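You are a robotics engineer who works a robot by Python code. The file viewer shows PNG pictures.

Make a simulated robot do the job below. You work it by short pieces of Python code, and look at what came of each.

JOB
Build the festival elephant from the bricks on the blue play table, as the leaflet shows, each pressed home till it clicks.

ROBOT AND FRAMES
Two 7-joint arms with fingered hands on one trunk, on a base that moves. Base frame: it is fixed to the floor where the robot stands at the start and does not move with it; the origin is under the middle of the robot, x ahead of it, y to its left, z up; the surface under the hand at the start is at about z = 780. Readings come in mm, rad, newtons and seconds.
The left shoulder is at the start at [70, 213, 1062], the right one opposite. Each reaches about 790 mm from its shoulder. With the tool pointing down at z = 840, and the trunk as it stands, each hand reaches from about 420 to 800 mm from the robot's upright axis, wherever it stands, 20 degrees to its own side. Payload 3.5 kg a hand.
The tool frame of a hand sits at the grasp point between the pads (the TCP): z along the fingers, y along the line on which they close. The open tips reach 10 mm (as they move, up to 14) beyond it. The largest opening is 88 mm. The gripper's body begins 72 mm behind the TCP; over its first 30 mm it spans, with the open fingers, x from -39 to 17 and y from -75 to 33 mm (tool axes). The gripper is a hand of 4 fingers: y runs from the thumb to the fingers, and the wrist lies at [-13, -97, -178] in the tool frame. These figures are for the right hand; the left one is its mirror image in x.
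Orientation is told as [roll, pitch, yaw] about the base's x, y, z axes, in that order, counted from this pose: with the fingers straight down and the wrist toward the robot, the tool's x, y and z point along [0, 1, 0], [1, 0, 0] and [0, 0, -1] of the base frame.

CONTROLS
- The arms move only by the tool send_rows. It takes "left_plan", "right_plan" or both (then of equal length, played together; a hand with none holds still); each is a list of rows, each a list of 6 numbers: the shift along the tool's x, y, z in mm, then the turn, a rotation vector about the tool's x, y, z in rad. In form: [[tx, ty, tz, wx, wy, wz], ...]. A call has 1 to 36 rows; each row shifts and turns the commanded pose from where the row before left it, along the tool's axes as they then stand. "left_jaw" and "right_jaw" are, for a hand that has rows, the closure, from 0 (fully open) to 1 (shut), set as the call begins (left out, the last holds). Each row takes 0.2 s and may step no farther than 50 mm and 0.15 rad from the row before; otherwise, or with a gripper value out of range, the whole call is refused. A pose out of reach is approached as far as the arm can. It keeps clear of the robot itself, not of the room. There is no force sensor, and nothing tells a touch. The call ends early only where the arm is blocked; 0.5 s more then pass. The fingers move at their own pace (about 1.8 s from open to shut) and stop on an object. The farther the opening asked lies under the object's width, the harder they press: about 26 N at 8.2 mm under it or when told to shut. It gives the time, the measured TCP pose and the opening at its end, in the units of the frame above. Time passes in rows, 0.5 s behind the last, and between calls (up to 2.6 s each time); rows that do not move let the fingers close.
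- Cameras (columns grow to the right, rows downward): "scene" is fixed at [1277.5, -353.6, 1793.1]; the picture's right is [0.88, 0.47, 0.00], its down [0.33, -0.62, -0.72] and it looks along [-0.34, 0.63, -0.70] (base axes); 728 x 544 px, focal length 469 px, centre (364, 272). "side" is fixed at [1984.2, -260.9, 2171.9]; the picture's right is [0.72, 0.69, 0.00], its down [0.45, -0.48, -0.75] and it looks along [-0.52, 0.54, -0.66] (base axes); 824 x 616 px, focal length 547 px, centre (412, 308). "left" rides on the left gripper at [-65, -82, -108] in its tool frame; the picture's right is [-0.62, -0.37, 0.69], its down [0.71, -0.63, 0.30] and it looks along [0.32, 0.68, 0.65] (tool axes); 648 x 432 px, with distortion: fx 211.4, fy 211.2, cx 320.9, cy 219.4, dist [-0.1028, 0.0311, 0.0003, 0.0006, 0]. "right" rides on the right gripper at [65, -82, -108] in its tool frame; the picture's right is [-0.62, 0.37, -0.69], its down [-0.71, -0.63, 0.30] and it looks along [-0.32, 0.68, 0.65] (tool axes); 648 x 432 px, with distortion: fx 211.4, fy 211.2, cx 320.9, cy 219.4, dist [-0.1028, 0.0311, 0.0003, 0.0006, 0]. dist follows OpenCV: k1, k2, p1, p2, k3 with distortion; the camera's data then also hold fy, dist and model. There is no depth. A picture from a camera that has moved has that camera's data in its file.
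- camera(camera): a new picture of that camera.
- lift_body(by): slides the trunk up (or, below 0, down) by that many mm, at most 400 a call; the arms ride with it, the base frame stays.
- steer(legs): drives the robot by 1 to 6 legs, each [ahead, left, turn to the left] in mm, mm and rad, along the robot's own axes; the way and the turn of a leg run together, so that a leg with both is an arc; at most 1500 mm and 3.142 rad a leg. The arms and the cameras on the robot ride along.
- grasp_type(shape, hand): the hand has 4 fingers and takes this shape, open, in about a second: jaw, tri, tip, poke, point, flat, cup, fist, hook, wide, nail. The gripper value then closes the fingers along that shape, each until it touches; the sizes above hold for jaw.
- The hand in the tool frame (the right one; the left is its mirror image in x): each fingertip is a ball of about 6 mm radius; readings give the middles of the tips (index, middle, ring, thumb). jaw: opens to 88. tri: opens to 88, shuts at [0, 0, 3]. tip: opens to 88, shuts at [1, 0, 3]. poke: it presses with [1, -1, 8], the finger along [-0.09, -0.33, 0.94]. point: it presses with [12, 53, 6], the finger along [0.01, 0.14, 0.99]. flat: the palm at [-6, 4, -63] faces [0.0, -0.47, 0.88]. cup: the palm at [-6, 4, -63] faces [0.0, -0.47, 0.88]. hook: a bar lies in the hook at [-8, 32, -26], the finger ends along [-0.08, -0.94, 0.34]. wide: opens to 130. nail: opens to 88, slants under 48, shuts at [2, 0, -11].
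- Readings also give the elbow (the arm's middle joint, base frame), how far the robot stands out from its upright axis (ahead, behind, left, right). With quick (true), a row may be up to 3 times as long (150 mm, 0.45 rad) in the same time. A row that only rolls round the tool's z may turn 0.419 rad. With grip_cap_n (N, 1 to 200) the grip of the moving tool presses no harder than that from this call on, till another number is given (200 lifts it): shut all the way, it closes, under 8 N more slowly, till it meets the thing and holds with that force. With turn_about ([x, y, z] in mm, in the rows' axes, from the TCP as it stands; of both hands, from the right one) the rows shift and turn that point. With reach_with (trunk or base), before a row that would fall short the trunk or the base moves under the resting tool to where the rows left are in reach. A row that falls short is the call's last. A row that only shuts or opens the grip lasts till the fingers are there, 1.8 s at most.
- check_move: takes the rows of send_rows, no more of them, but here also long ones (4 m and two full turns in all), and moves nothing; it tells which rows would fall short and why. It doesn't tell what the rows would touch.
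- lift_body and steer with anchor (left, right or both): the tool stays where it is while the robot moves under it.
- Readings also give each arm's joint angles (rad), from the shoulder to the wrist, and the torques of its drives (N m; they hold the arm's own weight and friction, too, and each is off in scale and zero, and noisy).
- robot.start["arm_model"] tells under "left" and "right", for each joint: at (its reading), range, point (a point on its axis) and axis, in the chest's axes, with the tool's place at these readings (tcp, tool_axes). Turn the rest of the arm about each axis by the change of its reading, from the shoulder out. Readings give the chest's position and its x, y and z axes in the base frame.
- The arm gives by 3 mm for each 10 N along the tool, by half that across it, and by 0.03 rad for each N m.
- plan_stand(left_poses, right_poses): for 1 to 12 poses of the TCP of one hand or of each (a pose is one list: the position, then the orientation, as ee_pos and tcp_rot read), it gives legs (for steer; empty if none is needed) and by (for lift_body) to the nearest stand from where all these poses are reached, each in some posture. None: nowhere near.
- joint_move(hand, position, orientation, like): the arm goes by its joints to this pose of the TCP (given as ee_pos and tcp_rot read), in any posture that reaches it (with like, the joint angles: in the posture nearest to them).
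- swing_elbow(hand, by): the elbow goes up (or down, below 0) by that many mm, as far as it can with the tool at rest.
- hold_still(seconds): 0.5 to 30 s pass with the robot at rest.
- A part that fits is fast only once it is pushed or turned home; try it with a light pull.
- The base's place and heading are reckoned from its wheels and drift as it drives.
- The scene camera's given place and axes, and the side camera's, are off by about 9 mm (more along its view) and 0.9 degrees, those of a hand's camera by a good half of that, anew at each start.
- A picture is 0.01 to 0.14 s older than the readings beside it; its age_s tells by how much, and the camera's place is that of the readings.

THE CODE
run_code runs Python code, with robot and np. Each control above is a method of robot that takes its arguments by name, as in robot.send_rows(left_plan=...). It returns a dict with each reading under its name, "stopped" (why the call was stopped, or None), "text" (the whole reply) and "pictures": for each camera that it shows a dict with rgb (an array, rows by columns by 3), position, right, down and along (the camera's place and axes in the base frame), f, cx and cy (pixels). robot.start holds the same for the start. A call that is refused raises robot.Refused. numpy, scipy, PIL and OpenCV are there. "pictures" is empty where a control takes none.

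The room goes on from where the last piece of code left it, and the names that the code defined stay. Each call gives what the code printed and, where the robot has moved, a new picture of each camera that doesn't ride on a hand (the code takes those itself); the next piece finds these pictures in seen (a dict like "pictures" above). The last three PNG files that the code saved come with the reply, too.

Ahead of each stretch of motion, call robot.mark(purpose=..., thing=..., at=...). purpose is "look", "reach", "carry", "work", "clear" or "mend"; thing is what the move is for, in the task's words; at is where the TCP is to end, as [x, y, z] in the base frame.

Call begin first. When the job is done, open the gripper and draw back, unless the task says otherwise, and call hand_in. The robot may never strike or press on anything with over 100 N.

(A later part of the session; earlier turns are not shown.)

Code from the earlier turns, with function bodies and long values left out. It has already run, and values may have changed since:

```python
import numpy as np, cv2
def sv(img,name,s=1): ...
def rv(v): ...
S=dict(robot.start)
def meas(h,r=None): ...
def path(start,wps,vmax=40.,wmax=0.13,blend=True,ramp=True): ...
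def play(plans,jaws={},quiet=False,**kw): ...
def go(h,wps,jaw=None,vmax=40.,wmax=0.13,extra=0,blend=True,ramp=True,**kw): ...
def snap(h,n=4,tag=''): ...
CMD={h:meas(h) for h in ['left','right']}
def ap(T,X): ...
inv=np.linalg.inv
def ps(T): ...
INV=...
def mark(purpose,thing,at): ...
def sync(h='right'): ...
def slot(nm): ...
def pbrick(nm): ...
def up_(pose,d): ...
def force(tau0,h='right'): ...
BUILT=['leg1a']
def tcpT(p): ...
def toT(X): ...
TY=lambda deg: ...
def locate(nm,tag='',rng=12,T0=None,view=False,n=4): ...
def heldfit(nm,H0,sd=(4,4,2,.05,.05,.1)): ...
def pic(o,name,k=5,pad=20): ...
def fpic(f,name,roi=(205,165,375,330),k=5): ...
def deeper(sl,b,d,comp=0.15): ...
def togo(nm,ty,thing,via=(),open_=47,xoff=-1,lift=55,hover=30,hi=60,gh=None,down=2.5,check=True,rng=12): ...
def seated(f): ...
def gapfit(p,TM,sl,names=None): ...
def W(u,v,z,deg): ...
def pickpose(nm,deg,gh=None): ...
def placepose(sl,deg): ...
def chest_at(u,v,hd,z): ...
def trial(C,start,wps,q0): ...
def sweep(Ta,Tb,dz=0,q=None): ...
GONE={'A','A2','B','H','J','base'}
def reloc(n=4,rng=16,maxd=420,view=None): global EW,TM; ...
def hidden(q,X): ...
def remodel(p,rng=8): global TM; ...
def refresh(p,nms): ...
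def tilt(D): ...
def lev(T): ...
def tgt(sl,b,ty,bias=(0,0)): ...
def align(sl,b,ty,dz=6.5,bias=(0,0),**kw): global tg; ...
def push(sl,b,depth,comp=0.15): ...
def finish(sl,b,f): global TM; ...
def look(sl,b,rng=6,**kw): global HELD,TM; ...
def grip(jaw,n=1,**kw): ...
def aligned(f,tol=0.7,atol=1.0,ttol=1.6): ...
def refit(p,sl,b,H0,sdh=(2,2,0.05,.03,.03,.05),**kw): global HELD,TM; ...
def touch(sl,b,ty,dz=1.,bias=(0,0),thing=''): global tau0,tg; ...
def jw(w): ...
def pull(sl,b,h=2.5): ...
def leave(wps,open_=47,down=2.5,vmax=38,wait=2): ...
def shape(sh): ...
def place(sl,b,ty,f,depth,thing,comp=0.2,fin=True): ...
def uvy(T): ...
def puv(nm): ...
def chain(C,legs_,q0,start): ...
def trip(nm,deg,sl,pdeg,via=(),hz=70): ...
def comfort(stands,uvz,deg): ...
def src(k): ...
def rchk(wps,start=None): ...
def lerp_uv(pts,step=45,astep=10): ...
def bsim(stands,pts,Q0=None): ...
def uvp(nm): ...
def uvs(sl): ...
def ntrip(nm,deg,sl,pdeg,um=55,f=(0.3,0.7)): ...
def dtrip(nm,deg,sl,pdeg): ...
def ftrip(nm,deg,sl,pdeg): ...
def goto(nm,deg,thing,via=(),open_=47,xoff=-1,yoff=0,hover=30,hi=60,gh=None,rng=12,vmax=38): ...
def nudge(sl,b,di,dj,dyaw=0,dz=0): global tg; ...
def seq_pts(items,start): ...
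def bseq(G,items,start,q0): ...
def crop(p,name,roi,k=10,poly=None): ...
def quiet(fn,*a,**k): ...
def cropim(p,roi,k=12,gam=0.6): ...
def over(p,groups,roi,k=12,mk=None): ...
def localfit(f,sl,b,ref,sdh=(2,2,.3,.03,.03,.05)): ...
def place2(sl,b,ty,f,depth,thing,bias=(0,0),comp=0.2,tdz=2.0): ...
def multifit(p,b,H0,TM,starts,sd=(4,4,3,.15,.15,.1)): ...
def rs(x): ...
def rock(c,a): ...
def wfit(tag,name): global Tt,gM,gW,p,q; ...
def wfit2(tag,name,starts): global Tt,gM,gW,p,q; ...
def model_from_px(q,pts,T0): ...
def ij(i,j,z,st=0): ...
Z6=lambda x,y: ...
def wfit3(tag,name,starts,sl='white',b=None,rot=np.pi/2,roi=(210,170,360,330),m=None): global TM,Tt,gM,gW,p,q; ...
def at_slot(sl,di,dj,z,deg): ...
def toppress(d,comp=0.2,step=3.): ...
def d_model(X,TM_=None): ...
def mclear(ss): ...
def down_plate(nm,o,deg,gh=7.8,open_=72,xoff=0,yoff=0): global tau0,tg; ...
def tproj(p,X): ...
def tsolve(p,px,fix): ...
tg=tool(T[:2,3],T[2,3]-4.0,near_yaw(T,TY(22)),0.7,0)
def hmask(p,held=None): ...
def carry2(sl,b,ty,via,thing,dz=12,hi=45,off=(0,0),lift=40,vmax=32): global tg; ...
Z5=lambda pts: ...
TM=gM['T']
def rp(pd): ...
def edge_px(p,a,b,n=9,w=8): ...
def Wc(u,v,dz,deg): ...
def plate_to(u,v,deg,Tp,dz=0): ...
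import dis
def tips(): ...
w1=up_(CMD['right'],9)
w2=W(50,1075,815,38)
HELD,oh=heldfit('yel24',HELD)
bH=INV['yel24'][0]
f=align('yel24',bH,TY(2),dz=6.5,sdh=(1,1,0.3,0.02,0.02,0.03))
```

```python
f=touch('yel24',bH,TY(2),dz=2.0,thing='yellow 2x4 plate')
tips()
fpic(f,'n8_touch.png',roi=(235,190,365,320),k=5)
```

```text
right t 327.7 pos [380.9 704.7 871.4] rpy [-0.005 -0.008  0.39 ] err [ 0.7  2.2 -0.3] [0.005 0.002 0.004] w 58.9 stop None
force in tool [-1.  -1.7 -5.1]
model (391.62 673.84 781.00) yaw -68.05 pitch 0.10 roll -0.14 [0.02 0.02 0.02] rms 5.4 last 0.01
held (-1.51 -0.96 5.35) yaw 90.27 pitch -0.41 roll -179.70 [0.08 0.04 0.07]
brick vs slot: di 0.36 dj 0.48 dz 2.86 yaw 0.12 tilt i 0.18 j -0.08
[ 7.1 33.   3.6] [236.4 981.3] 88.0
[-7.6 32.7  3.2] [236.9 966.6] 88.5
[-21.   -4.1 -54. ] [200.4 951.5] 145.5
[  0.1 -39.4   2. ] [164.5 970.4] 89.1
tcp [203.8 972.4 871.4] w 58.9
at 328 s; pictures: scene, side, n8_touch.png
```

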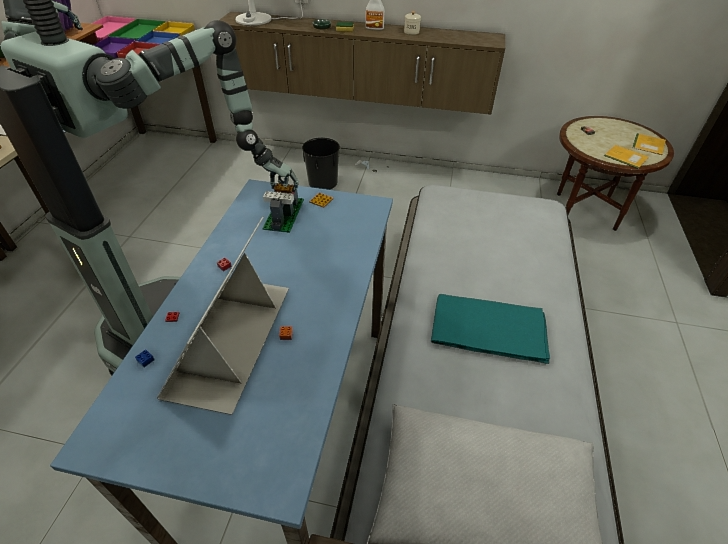

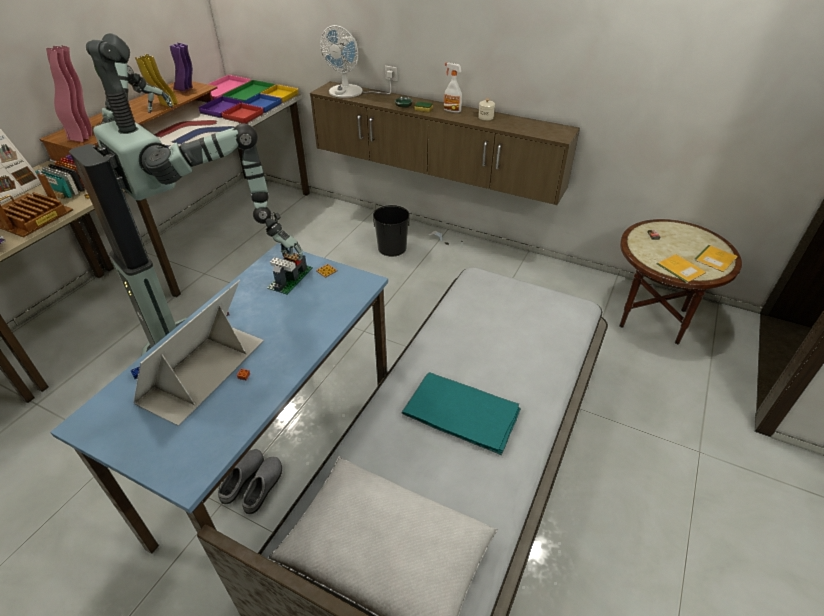

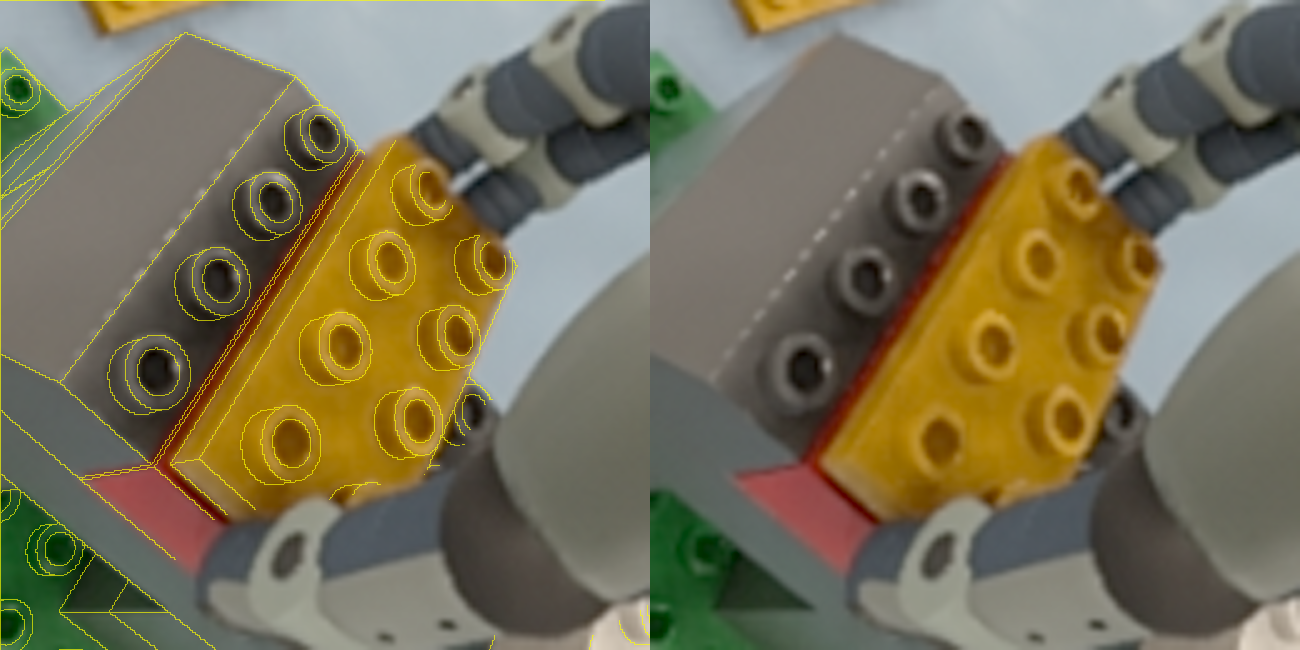

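```python
def undis(f):
    out=[]
    for ins in dis.get_instructions(f):
        if ins.opname in('RESUME','PUSH_NULL','POP_TOP','NOP','COPY_FREE_VARS','MAKE_CELL'): continue
        a=ins.argrepr.replace(' + NULL','').replace('NULL|self + ','').replace(' + NULL|self','')
        o=ins.opname
        if o.startswith('LOAD_ATTR'): out.append('.'+a)
        elif o.startswith('LOAD'): out.append(a)
        elif o.startswith('STORE_FAST') or o.startswith('STORE_GLOBAL') or o.startswith('STORE_DEREF'): out.append('->'+a+';')
        elif o=='BINARY_SUBSCR': out.append('[]')
        elif o=='BINARY_OP': out.append(a)
        elif o.startswith('CALL'): out.append('call%s'%ins.arg)
        else: out.append(o.lower()+(' '+a if a else ''))
    print(f.__name__,':',' '.join(out)); print()
undis(push); undis(pull); undis(toppress); undis(leave)
print(tg, CMD['right'])
```

```text
push : CMD 'right' [] 0 [] 2 [] tg 0 [] 2 [] - ->z0; CMD 'right' [] ->c; build_list ->P; np .linspace|self z0, depth unary_negative int np .ceil|self z0, depth + 4 / call1 call1 1 + call3 1 None binary_slice get_iter for_iter to L2 ->z, P; .append|self c 0 [] 0 0 z, z0 - build_list + c 1 [] None None build_slice 1 build_tuple [] comp * z0, z - * - c 1 [] build_tuple call1 jump_backward to L1 end_for play 'right' P build_map call1 ->r; print 'force in tool' tg 1 [] .T force tau0 call1 @ .round|self 1 call1 call2 look sl, b 3 (3, 3, 4, 0.05, 0.05, 0.05) ('rng', 'sdh') call4 return_value

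pull : TM slot sl call1 @ (2, 3) [] ->z0; go 'right' up_ tg h call2 build_list 8 False ('vmax', 'blend') call4 ->r; TM (2, 3) copy copy [] 2 += swap swap store_subscr look sl, b 3 (3, 3, 4, 0.05, 0.05, 0.05) (5, 5, 5, 0.02, 0.02, 0.1) ('rng', 'sdh', 'sdm') call5 ->f; print 'plate lifted by %.1f' f 'TM' [] slot sl call1 @ (2, 3) [] z0 - % call1 f return_value

toppress : CMD 'right' [] ->c; int np .ceil|self d, step / call1 call1 ->n; np .linspace|self 0 d, n 1 + call3 1 None binary_slice get_iter z swap build_list swap get_iter for_iter to L2 ->z, c; 0 [] 0 0 z unary_negative build_list + c 1 [] None None build_slice 1 build_tuple [] comp * z * - c 1 [] build_tuple list_append jump_backward to L1 end_for ->P; ->z; play 'right' P build_map call1 ->r; print S 'right_fingertips' [] 'force' tg 1 [] .T force tau0 call1 @ .round|self 1 call1 call3 return_const None swap swap ->z; reraise

leave : up_ CMD 'right' [] down unary_negative call2 ->c, c; build_list 1 wait + * path c, wps vmax call3 + ->P; play 'right' P build_map 'right' jw open_ call1 build_map call2 return_value

(array([380.1524539 , 702.45896888, 869.6856625 ]), array([[-0.37680994,  0.92622702,  0.01085224],
       [ 0.92623792,  0.3768876 , -0.0062499 ],
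       [-0.0098789 ,  0.00769673, -0.99992158]])) (array([380.1524539 , 702.45896888, 871.6856625 ]), array([[-0.37680994,  0.92622702,  0.01085224],
       [ 0.92623792,  0.3768876 , -0.0062499 ],
       [-0.0098789 ,  0.00769673, -0.99992158]]))
at 328 s; pictures: none, as the robot has not moved
```

```python
f=push('yel24',bH,6.5,comp=0.2)
tips()
fpic(f,'n9_push.png',roi=(235,190,365,320),k=5)
```

```text
right t 328.6 pos [380.8 703.8 864.9] rpy [-0.005 -0.011  0.391] err [2.2 2.  1.7] [ 0.006 -0.001  0.005] w 57.2 stop None
force in tool [ -0.3  -1.2 -10.6]
model (392.37 672.89 781.42) yaw -68.01 pitch 0.05 roll -0.12 [0.02 0.02 0.02] rms 6.7 last 0.95
held (-3.14 -0.57 2.89) yaw 90.49 pitch 0.49 roll 175.07 [0.5  0.15 0.47]
brick vs slot: di 1.70 dj 0.17 dz -1.57 yaw -0.08 tilt i 1.23 j -5.25
[ 7.1 33.   3.6] [236.  980.5] 81.6
[-7.6 32.7  3.2] [236.5 965.8] 82.1
[-21.   -4.1 -54. ] [199.9 950.6] 139.0
[  0.4 -36.7   1.1] [166.8 970. ] 83.4
tcp [203.4 971.6 864.9] w 57.2
at 329 s; pictures: scene, side, n9_push.png
```

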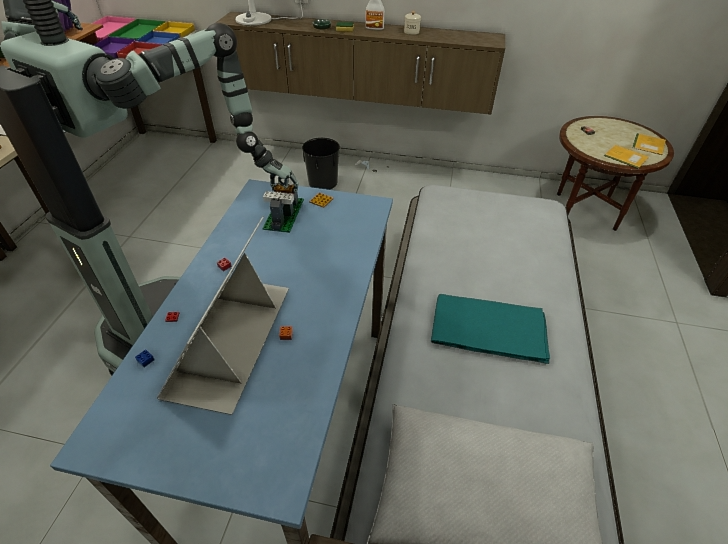

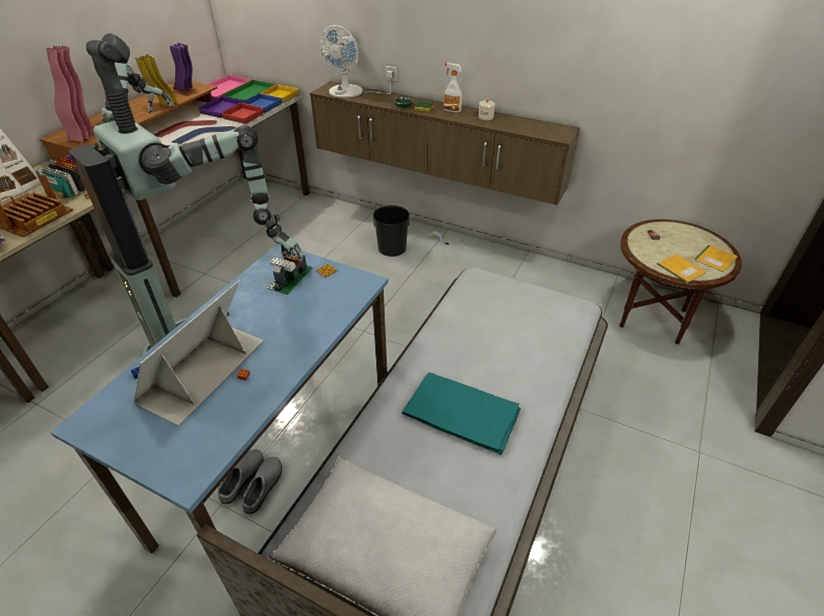

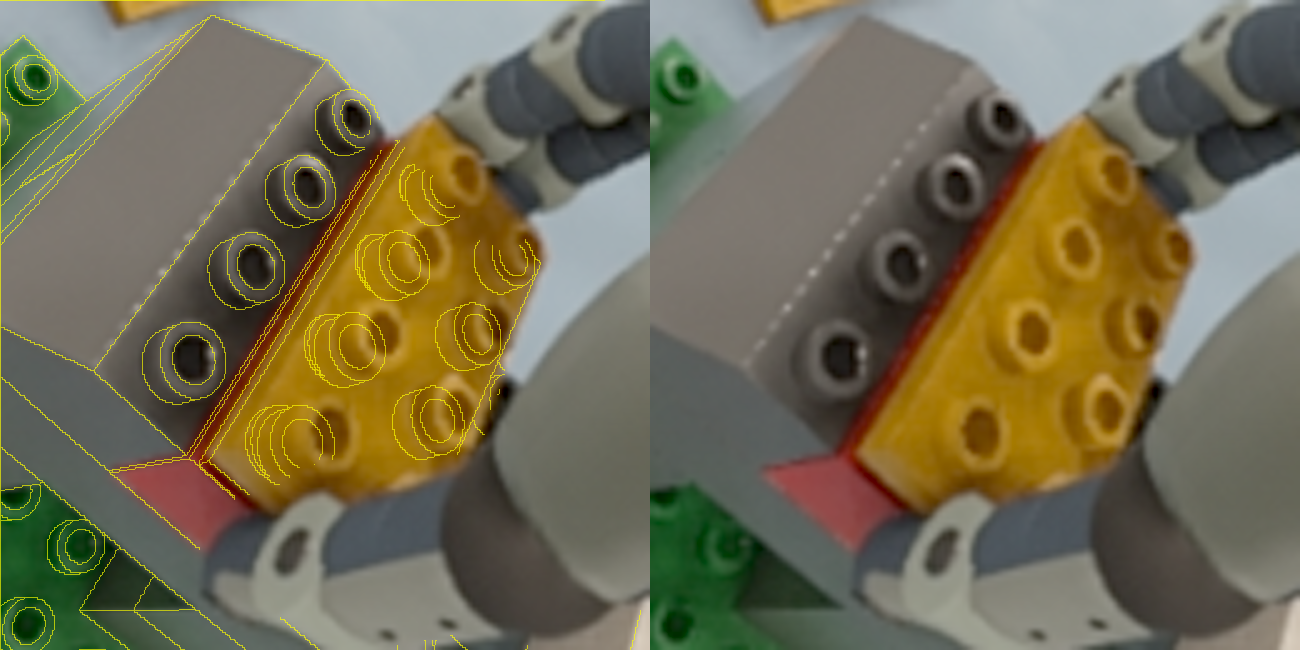

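```python
undis(wfit3); undis(gapfit); undis(at_slot)
```

```text
wfit3 : b copy to_bool pop_jump_if_true to L1 bH ->b; snap 'right' 5 tag call3 ->p; cal p call1 ->q; tcpT p call1 ->Tt; m pop_jump_if_not_none to L2 hmask p call1 jump_forward to L3 m ->m; build_list ->res; model TM build_list (10, 10, 3, 0.02, 0.02, 0.1) list_extend ('sd',) call2 ->gM; dict b build_list TM slot sl call1 @ TZ 0 0 2 rot call4 @ FIX ('b', 'T', 'sd') call3 ->g0; coarse q gM m 5 0.04 g0 build_list 1.0 ('rng', 'arng', 'others', 'step') call7 gM 'T' [] slot sl call1 @ TZ 0 0 2 rot call4 @ g0 'T' store_subscr fit q gM g0 build_list m (1, 1, 0, 0) ('sched',) call4 starts get_iter for_iter to L7 unpack_sequence ->a, z; np .eye|self 4 call1 ->Dm; rv np .radians|self a 0 0 build_list call1 call1 Dm None 3 build_slice None 3 build_slice build_tuple store_subscr z, Dm (2, 3) store_subscr dict b build_list gM 'T' [] slot sl call1 @ Dm @ TZ 0 0 0 rot call4 @ build_list (1, 1, 4, 0.1, 0.1, 0.03) list_extend ('b', 'T', 'sd') call3 ->g; model gM 'T' [] FIX ('sd',) call2 ->g1; ((1, 1, 1), (0, 0, 0, 0, 0, 0)) get_iter for_iter to L6 ->sc; fit q g1, g build_list m, sc groi q g build_list 8 call3 ('sched', 'roi') call5 ->i; jump_backward to L5 end_for res .append|self i 'rms' [] g build_tuple call1 jump_backward to L4 end_for min res <code object <lambda> at 0x7f8b38416790, file "code141", line 17> make_function ('key',) call2 1 [] ->gW; fit q gM gW build_list m (0, 0, 0, 0, 0) ('sched',) call4 ->i; gM 'T' [] ->TM; inv TM slot sl call1 @ call1 gW 'T' [] @ ->D; print 'rms %.1f last %.2f' i 'rms' [] i 'last' [] build_tuple % ps TM call1 call2 print sl 'in slot' D None 3 build_slice 3 build_tuple [] .round|self 2 call1 np .degrees|self Rot .from_matrix|self D None 3 build_slice None 3 build_slice build_tuple [] Rz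 rot unary_negative call1 @ call1 .as_rotvec|self call0 call1 .round|self 2 call1 call4 print 'tips in slot' ap inv TM slot sl call1 @ call1 Tt @ np .array|self S 'right_fingertips' [] call1 call2 .round|self 1 call1 .tolist|self call0 call2 show q gM gW build_list roi 6 m ('roi', 'k', 'mask') call5 ->r2; isinstance r2 tuple list build_tuple call2 to_bool pop_jump_if_false to L8 r2 0 [] jump_forward to L9 r2 ->r2; Image .fromarray|self np .hstack|self r2 cropim p roi 6 call3 build_list call1 .astype|self np .uint8 call1 call1 .save|self name call1 D return_value

gapfit : names pop_jump_if_not_none to L1 BUILT jump_forward to L2 names get_iter n swap build_list swap get_iter for_iter to L5 ->n, n; sl compare_op bool(!=) pop_jump_if_true to L4 jump_backward to L3 n list_append jump_backward to L3 end_for ->names; ->n; cal p call1 ->q; model TM, names build_list (5, 5, 5, 0.02, 0.02, 0.1) list_extend ('sd',) call3 ->gm_; pbrick sl call1 ->b, TM; b 'T' [] @ ->T0; np .eye|self 4 call1 b 'T' store_subscr dict b build_list T0 FIX ('b', 'T', 'sd') call3 ->gh; hmask p, gh call2 ->mk; model TM, names sl build_list + build_list (5, 5, 5, 0.02, 0.02, 0.1) list_extend ('sd',) call3 ->gm2; fit q, gm2 build_list mk (0, 0, 0) ('sched',) call4 gm2 'T' [] ->T; model T, names FIX ('sd',) call3 ->gm_; dict b build_list T slot sl call1 @ build_list (0.02, 0.02, 3, 0.05, 0.05, 0.001) list_extend ('b', 'T', 'sd') call3 ->gh; fit q, gm_ gh build_list mk (0, 0, 0, 0) groi q, gh build_list 10 call3 ('sched', 'roi') call5 inv T slot sl call1 @ call1 gh 'T' [] @ ->D; np .degrees|self Rot .from_matrix|self D None 3 build_slice None 3 build_slice build_tuple [] call1 .as_rotvec|self call0 call1 ->e; print 'gap of %s: %.2f mm, tilt %.2f %.2f' sl, D (2, 3) [] e 0 [] e 1 [] build_tuple % call1 D return_value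 swap swap ->n; reraise

at_slot : TM slot sl call1 @ ->Ts; ap Ts np .array|self di, dj z build_list float call2 call2 Rz near_yaw TM TY deg call1 call2 call1 R0 @ build_tuple return_value
at 329 s; pictures: none, as the robot has not moved
```

```python
D=wfit3('y','n10_fit.png',[(0,3),(2,4),(-2,4)],sl='yel24',b=bH,rot=np.pi/2,roi=(255,195,350,300))
print(pbrick('yel24')[0])
```

```text
rms 5.5 last 0.01 (392.36 672.89 781.42) yaw -68.00 pitch 0.05 roll -0.12
yel24 in slot [0.16 0.21 3.03] [-0.2   0.07  0.19]
tips in slot [[-8.8, 33.7, -1.9], [5.9, 33.5, -1.4], [19.3, -4.0, 55.4], [-1.6, -36.0, -0.3]]
Traceback (most recent call last):
  File "code188", line 2, in <module>
    print(pbrick('yel24')[0])
          ~~~~~~~~~~~~~~~^^^
KeyError: 0
at 329 s; pictures: n10_fit.png
```

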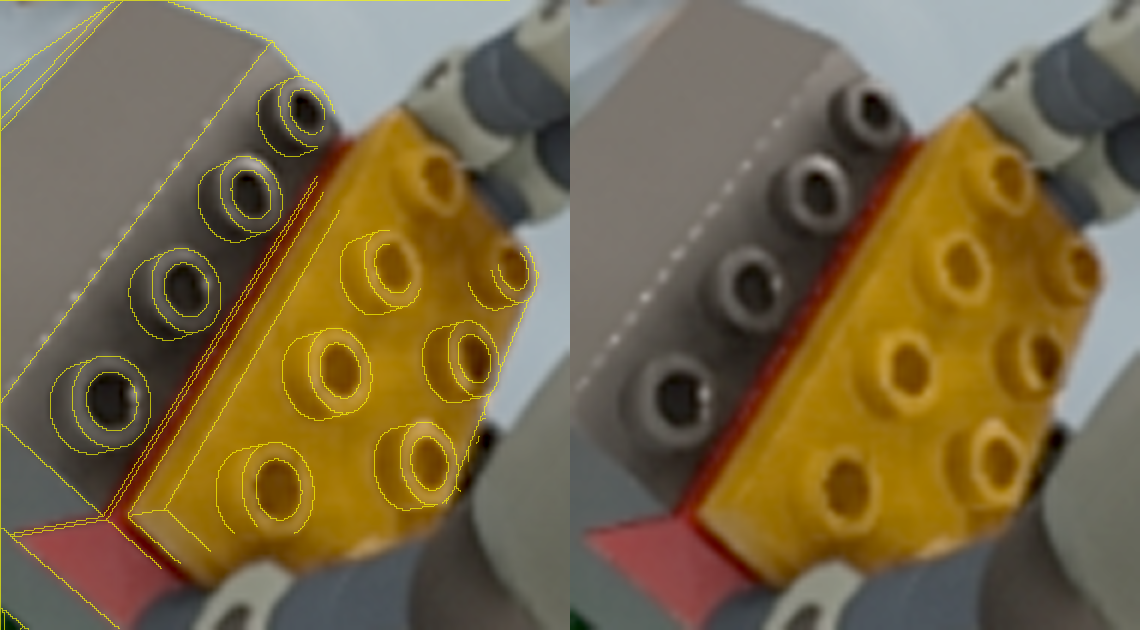

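```python
sync()
c=CMD['right']
t1=at_slot('yel24',0,0,27,2)
mark('work','yellow 2x4 plate: press home',t1[0]-[0,0,20])
up1=(np.r_[t1[0][:2],c[0][2]+3],t1[1])
P=[c,c,up1]+path(up1,[t1],vmax=14)
play({'right':P},{'right':jw(77)})
tips()
D=wfit3('y','n11_fit.png',[(0,3)],sl='yel24',b=bH,rot=np.pi/2,roi=(230,190,350,320))
```

```text
right t 331.3 pos [379.8 703.1 888.1] rpy [-0.001  0.003  0.382] err [-1.   0.9 -2.5] [-0.002  0.002 -0.002] w 76.7 stop None
[ 7.1 45.1  2.7] [247.  980.5] 105.3
[-7.  45.1  2.5] [247.6 966.4] 105.5
[-20.8  -6.1 -47.5] [197.3 950.3] 155.6
[ -0.2 -45.2   2.2] [157.1 969. ] 106.0
tcp [202.2 971.3 888.1] w 76.7
rms 5.5 last 0.00 (391.89 673.65 780.55) yaw -67.99 pitch 0.00 roll -0.20
yel24 in slot [ 0.12 -0.04  3.18] [-0.31  0.04  0.03]
tips in slot [[-7.2, 44.6, 22.7], [6.9, 44.5, 22.9], [20.5, -6.7, 72.9], [-0.1, -45.7, 23.2]]
at 331 s; pictures: scene, side, n11_fit.png
```

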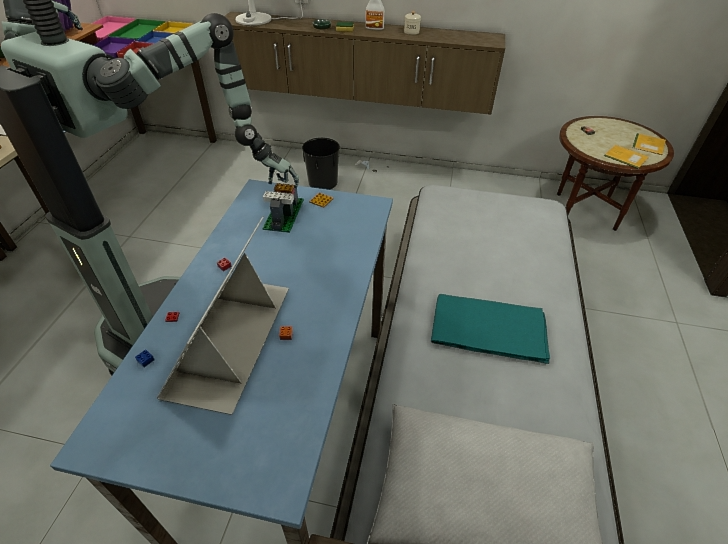

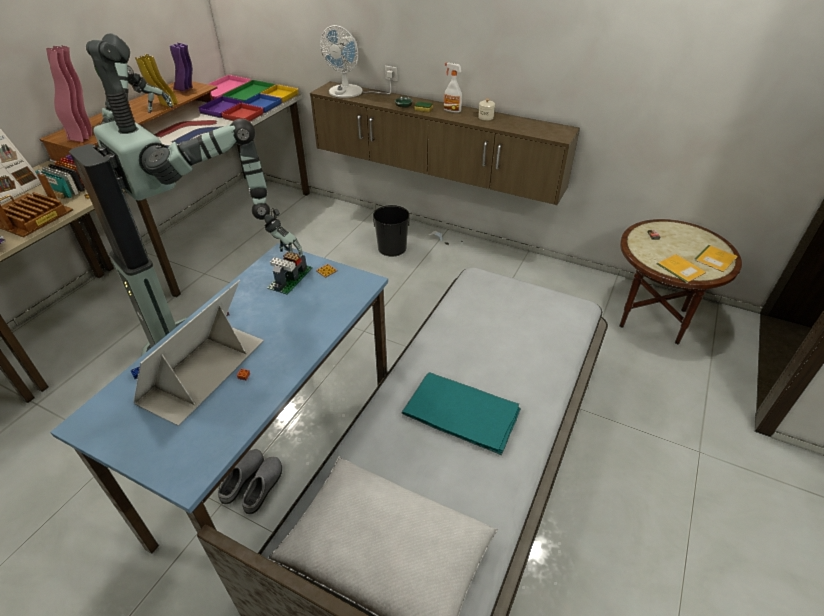

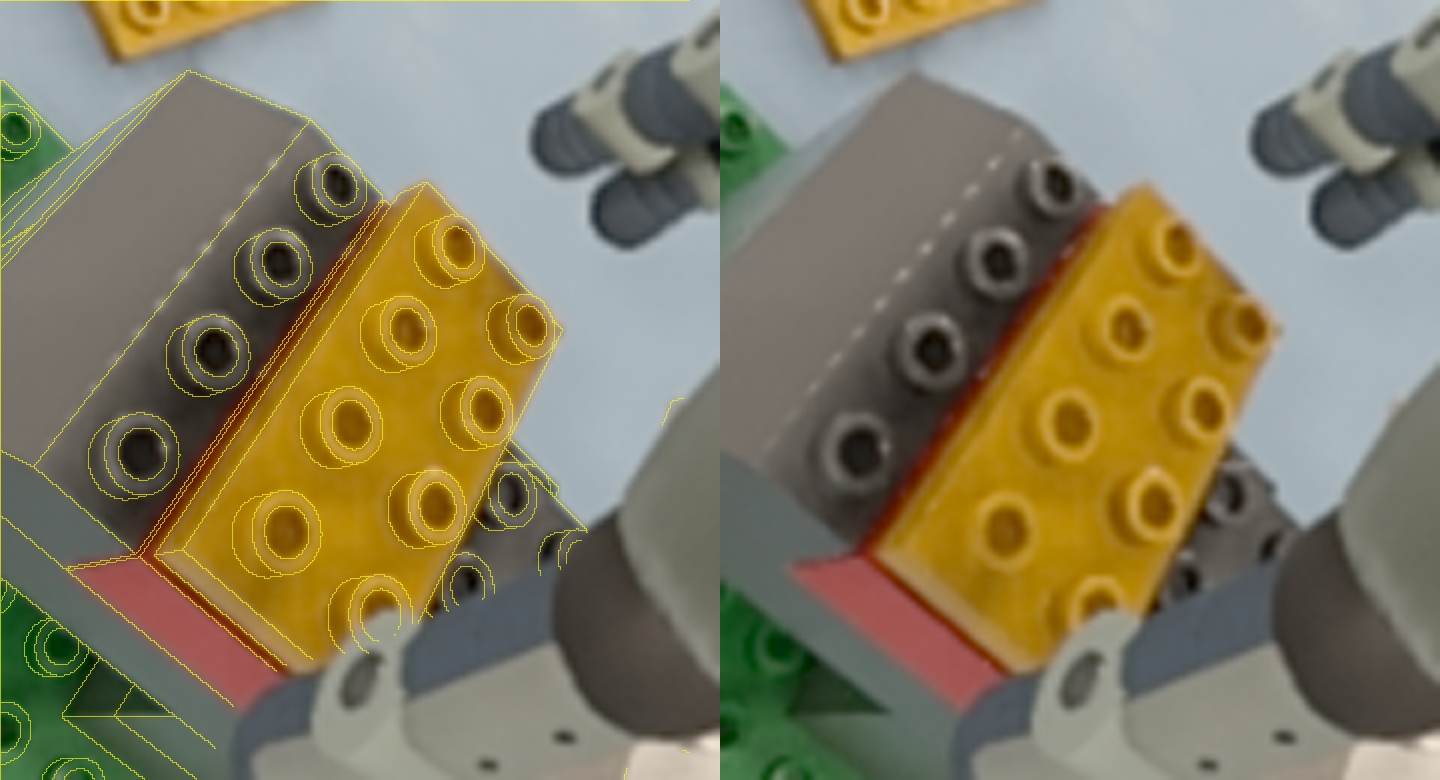

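```python
t1=at_slot('yel24',0,0,28,2)
play({'right':[t1]*6},{'right':1.0})
tips()
Tt=tcpT(snap('right',1))
print(ap(inv(TM@slot('yel24'))@Tt,np.array(S['right_fingertips'])).round(1))
```

```text
right t 333.0 pos [377.8 702.6 889.1] rpy [0.001 0.003 0.382] err [-2.6 -0.5 -1.6] [-0.     0.003 -0.002] w 36.4 stop None
[ 6.6 21.   2.4] [220.9 979. ] 106.6
[-6.2 22.7  3.5] [223.1 966.3] 105.5
[-20.8  -6.1 -47.5] [195.2 950.4] 156.6
[  0.9 -26.    3.1] [174.2 971.1] 106.1
tcp [200.2 971.5 889.1] w 36.4
[[ -7.1  18.4  24. ]
 [  5.7  20.1  22.9]
 [ 20.3  -8.8  73.9]
 [ -1.5 -28.6  23.3]]
at 334 s; pictures: scene, side
```

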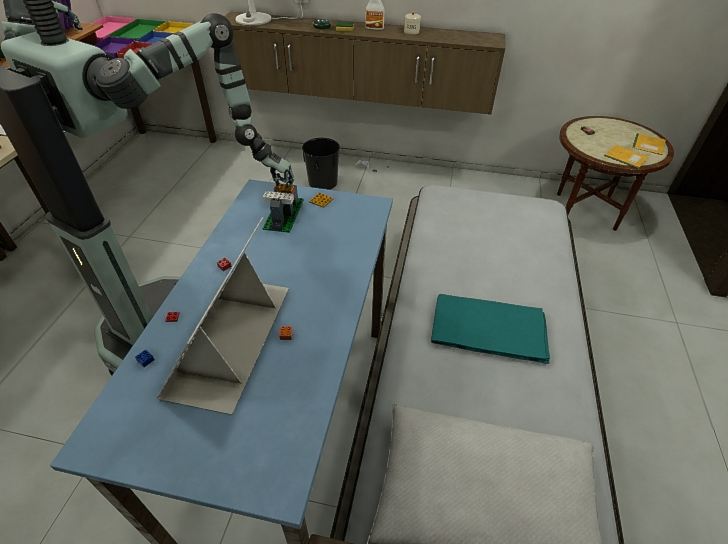

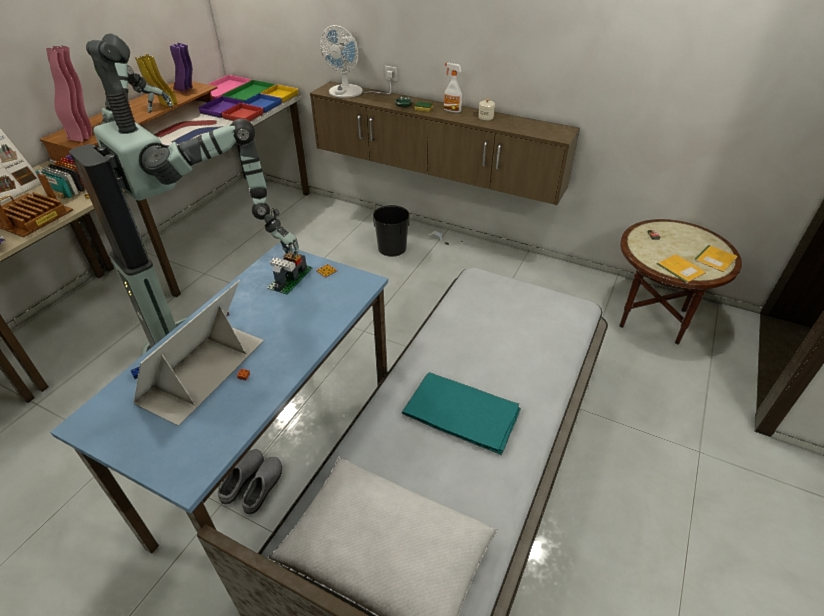

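```python
t1=at_slot('yel24',0,0,22.5,2)
play({'right':[up_(t1,2),t1]})
def tips_in(sl):
    pM,RM=meas('right'); Tt=np.eye(4); Tt[:3,:3]=RM; Tt[:3,3]=pM
    X=inv(TM@slot(sl))@Tt
    print('tcp in slot',X[:3,3].round(1),'tips',ap(X,np.array(S['right_fingertips'])).round(1).tolist())
tips_in('yel24'); print(S['right_fingertips'])
p=snap('right'); sv(cropim(p,(230,190,350,320),k=7),'n12.png')
```

```text
right t 334.9 pos [377.5 702.6 886.1] rpy [0.002 0.    0.383] err [-2.9 -0.5  0.9] [ 0.002  0.001 -0.001] w 0.3 stop None
tcp in slot [-0.6 -2.9 23.4] tips [[-6.3, -3.2, 20.2], [7.0, -1.1, 20.0], [20.6, -9.1, 71.9], [0.5, -8.9, 20.3]]
[[5.7, -0.4, 3.2], [-7.6, 1.8, 3.4], [-21.1, -6.1, -48.6], [-1.2, -6.1, 3.1]]
at 336 s; pictures: scene, side, n12.png
```

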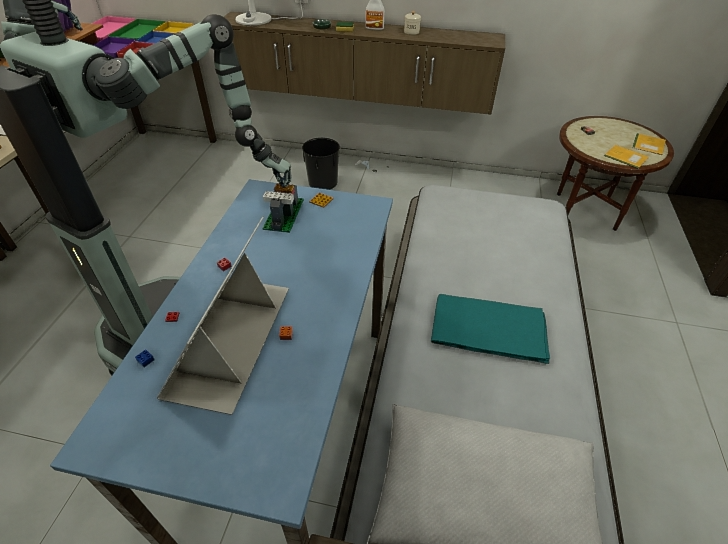

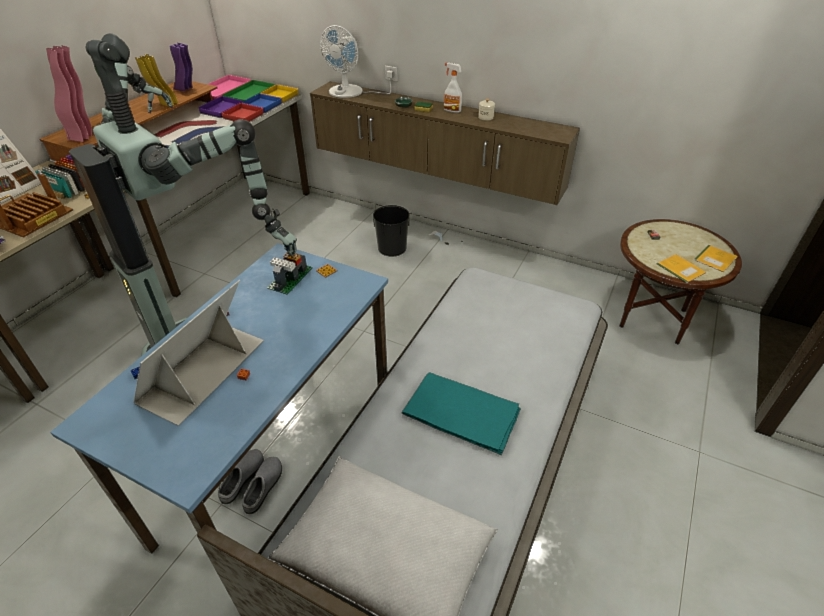

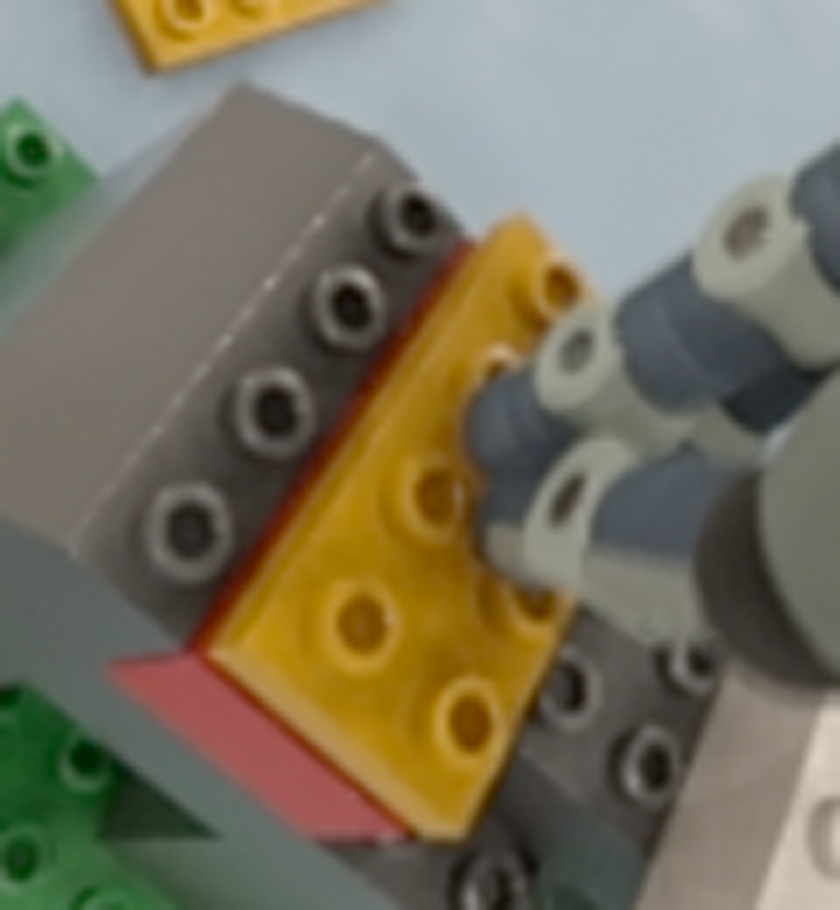

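```python
tau0=np.array(S['right_joint torques'])
tg=at_slot('yel24',0,0,0,2)
def tpress(sl,deg,z0,z1,di=0,dj=0,comp=0.2,zc=19,step=3.0):
    P=[]
    for z in np.linspace(z0,z1,int(np.ceil((z0-z1)/step))+1)[1:]:
        a=at_slot(sl,di,dj,z,deg)
        P.append((a[0]-a[1][:,1]*comp*max(0,zc-z),a[1]))
    play({'right':P})
    print('force',(P[-1][1].T@force(tau0)).round(1)); tips_in(sl)
tpress('yel24',2,22.5,5,dj=1.5)
p=snap('right'); sv(cropim(p,(230,190,350,320),k=7),'n13.png')
```

```text
right t 337.1 pos [376.7 702.8 883.7] rpy [-0.003 -0.01   0.384] err [-2.4  0.2 16. ] [ 0.001 -0.01  -0.   ] w 0.3 stop None
force [ -0.2  -7.9 -42.1]
tcp in slot [-1.1 -3.5 21. ] tips [[-9.2, -3.2, 17.8], [5.6, -0.8, 17.0], [20.3, -8.3, 74.0], [-0.6, -6.6, 20.2]]
at 337 s; pictures: scene, side, n13.png
```

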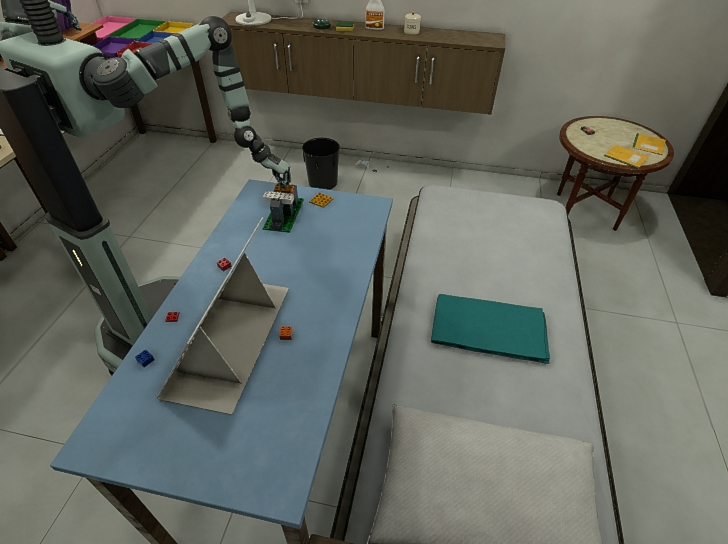

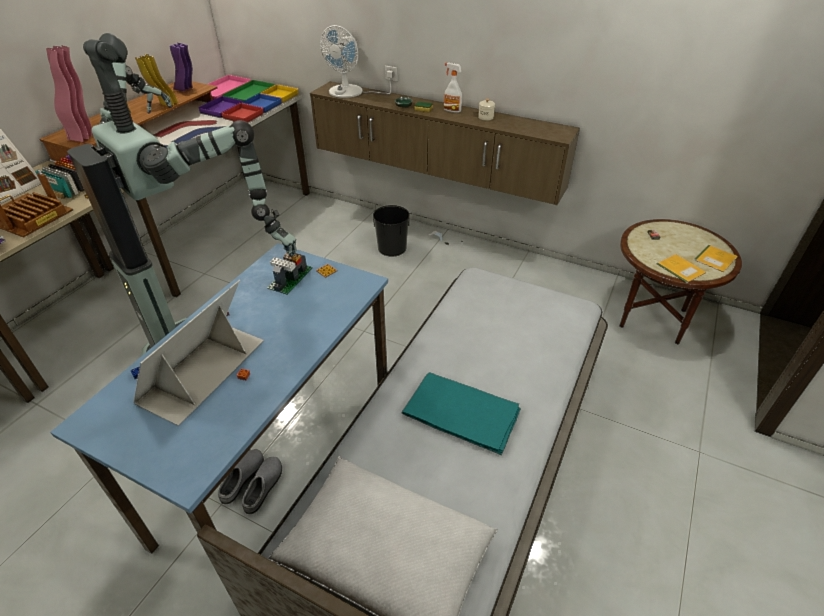

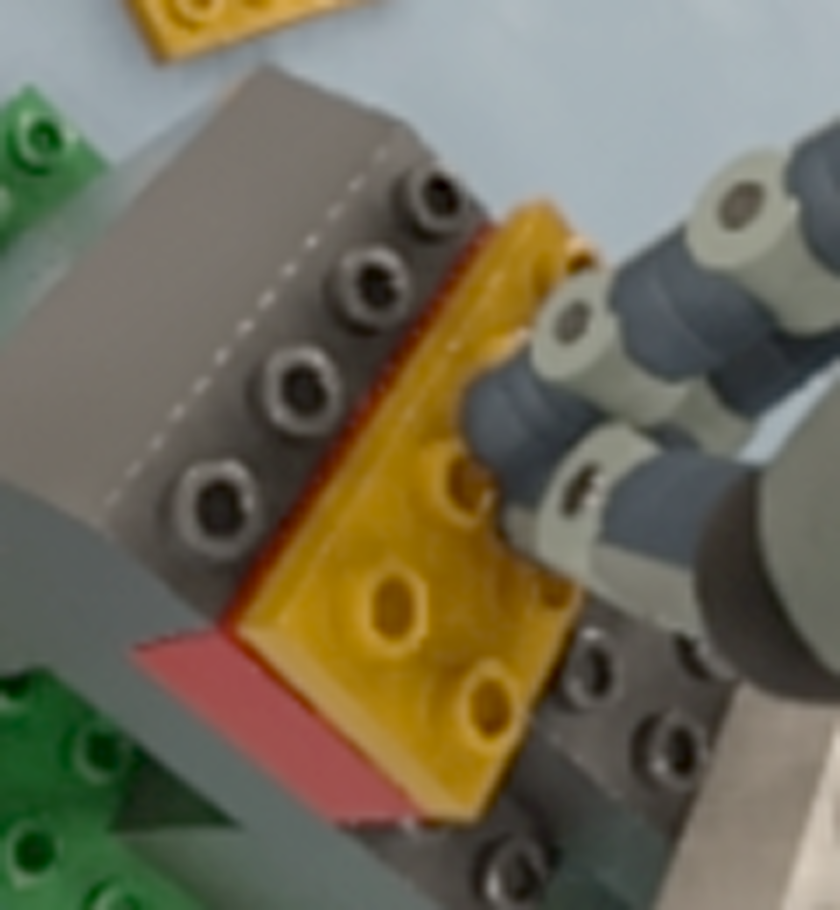

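```python
p=snap('right')
m0=hmask(p)
print(m0.dtype,m0.shape,m0.mean(), m0[300,250], m0[300,400])
def polymask(p,polys,base=None):
    m=hmask(p) if base is None else base.copy()
    mm=np.zeros(m.shape,np.uint8)
    for pl_ in polys: cv2.fillPoly(mm,[np.round(np.array(pl_)).astype(np.int32)],1)
    if m[300,250]: return m&(mm==0)
    return m|(mm>0)
def c2p(pts,roi=(230,190),k=7): return [(roi[0]+x/k,roi[1]+y/k) for x,y in pts]
SHUT=c2p([(450,400),(480,350),(525,290),(600,255),(680,160),(840,90),(1200,90),(1200,900),(700,700),(660,640),(540,590),(490,540),(485,490),(455,450)])
ms=polymask(p,[SHUT])
D=wfit3('y','n14_fit.png',[(0,3),(0,0),(3,2),(-3,2)],sl='yel24',b=bH,rot=np.pi/2,roi=(230,190,350,320),m=ms)
```

```text
uint8 (432, 648) 0.20421810699588477 0 0
rms 5.1 last 0.01 (391.65 672.90 782.34) yaw -67.97 pitch -0.04 roll -0.15
yel24 in slot [0.37 0.31 0.99] [ 0.03  5.   -0.23]
tips in slot [[-9.7, -2.6, 16.0], [5.1, -0.2, 15.2], [19.8, -7.7, 72.2], [-1.2, -6.0, 18.4]]
at 337 s; pictures: n14_fit.png
```

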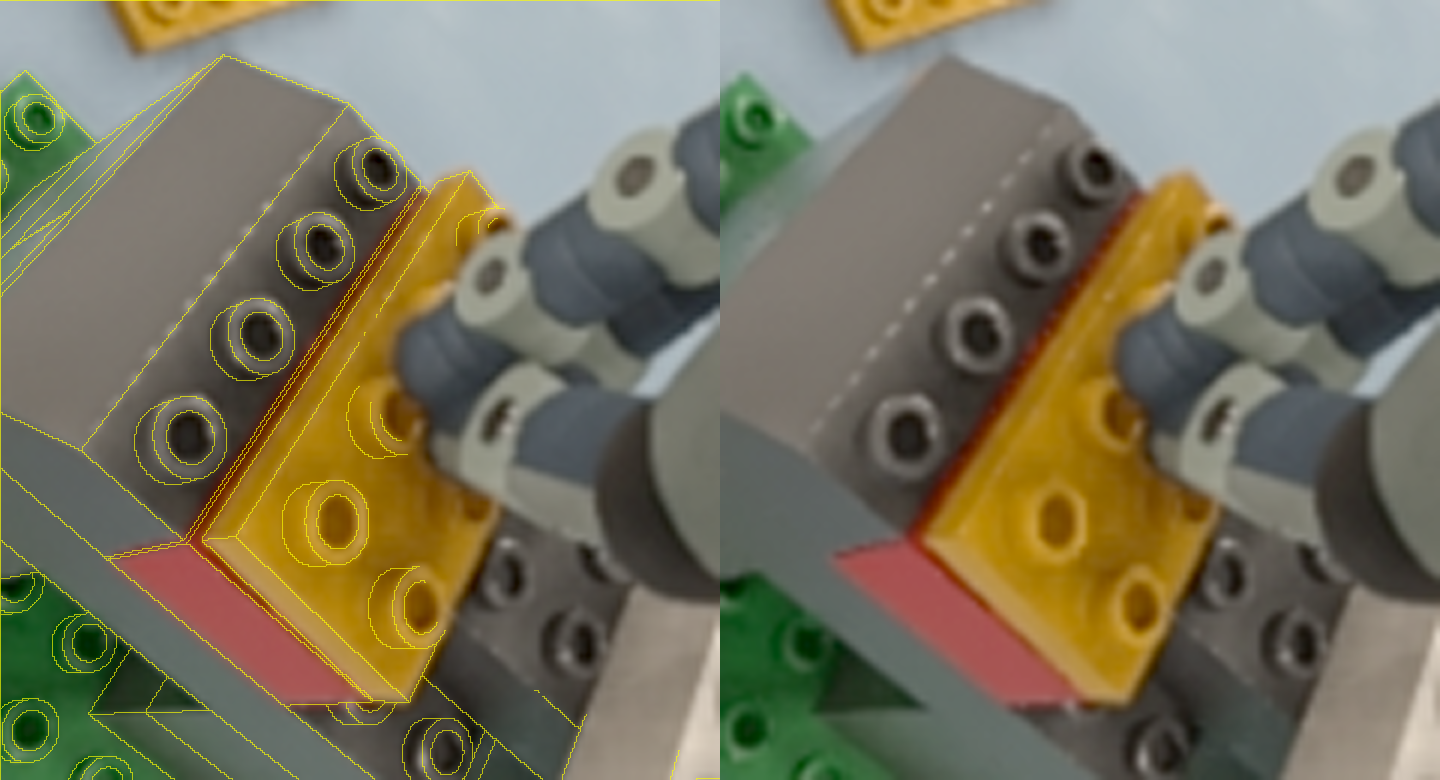

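```python
c=CMD['right']
P=[(c[0]+np.array([0,0,-z])+c[1][:,0]*x-c[1][:,1]*0.2*z, c[1]@rv(np.array([0,-a,0]))) for z,a,x in [(0.5,0.045,0.5),(1.5,0.09,1.0),(2.5,0.09,1.0)]]
play({'right':P})
print('force',(c[1].T@force(tau0)).round(1)); tips_in('yel24')
D=wfit3('y','n15_fit.png',[(0,1),(0,0)],sl='yel24',b=bH,rot=np.pi/2,roi=(230,190,350,320),m=ms)
```

```text
right t 338.0 pos [379.1 705.4 878.4] rpy [-0.088 -0.012  0.389] err [ 0.8  2.1 13.2] [ 0.006 -0.01   0.005] w 0.3 stop None
force [  2.8  -2.1 -34.2]
tcp in slot [-3.2  0.3 13.9] tips [[-9.8, -1.4, 10.9], [5.0, -1.0, 13.1], [13.7, -4.5, 68.6], [-1.3, -1.7, 12.9]]
rms 4.6 last 0.01 (392.24 672.68 780.99) yaw -68.00 pitch 0.10 roll -0.14
yel24 in slot [ 0.28  0.01 -0.28] [-0.2  -1.28 -0.35]
tips in slot [[-10.5, -1.9, 12.2], [4.4, -1.5, 14.4], [13.0, -5.0, 69.9], [-1.9, -2.1, 14.1]]
at 338 s; pictures: scene, side, n15_fit.png
```

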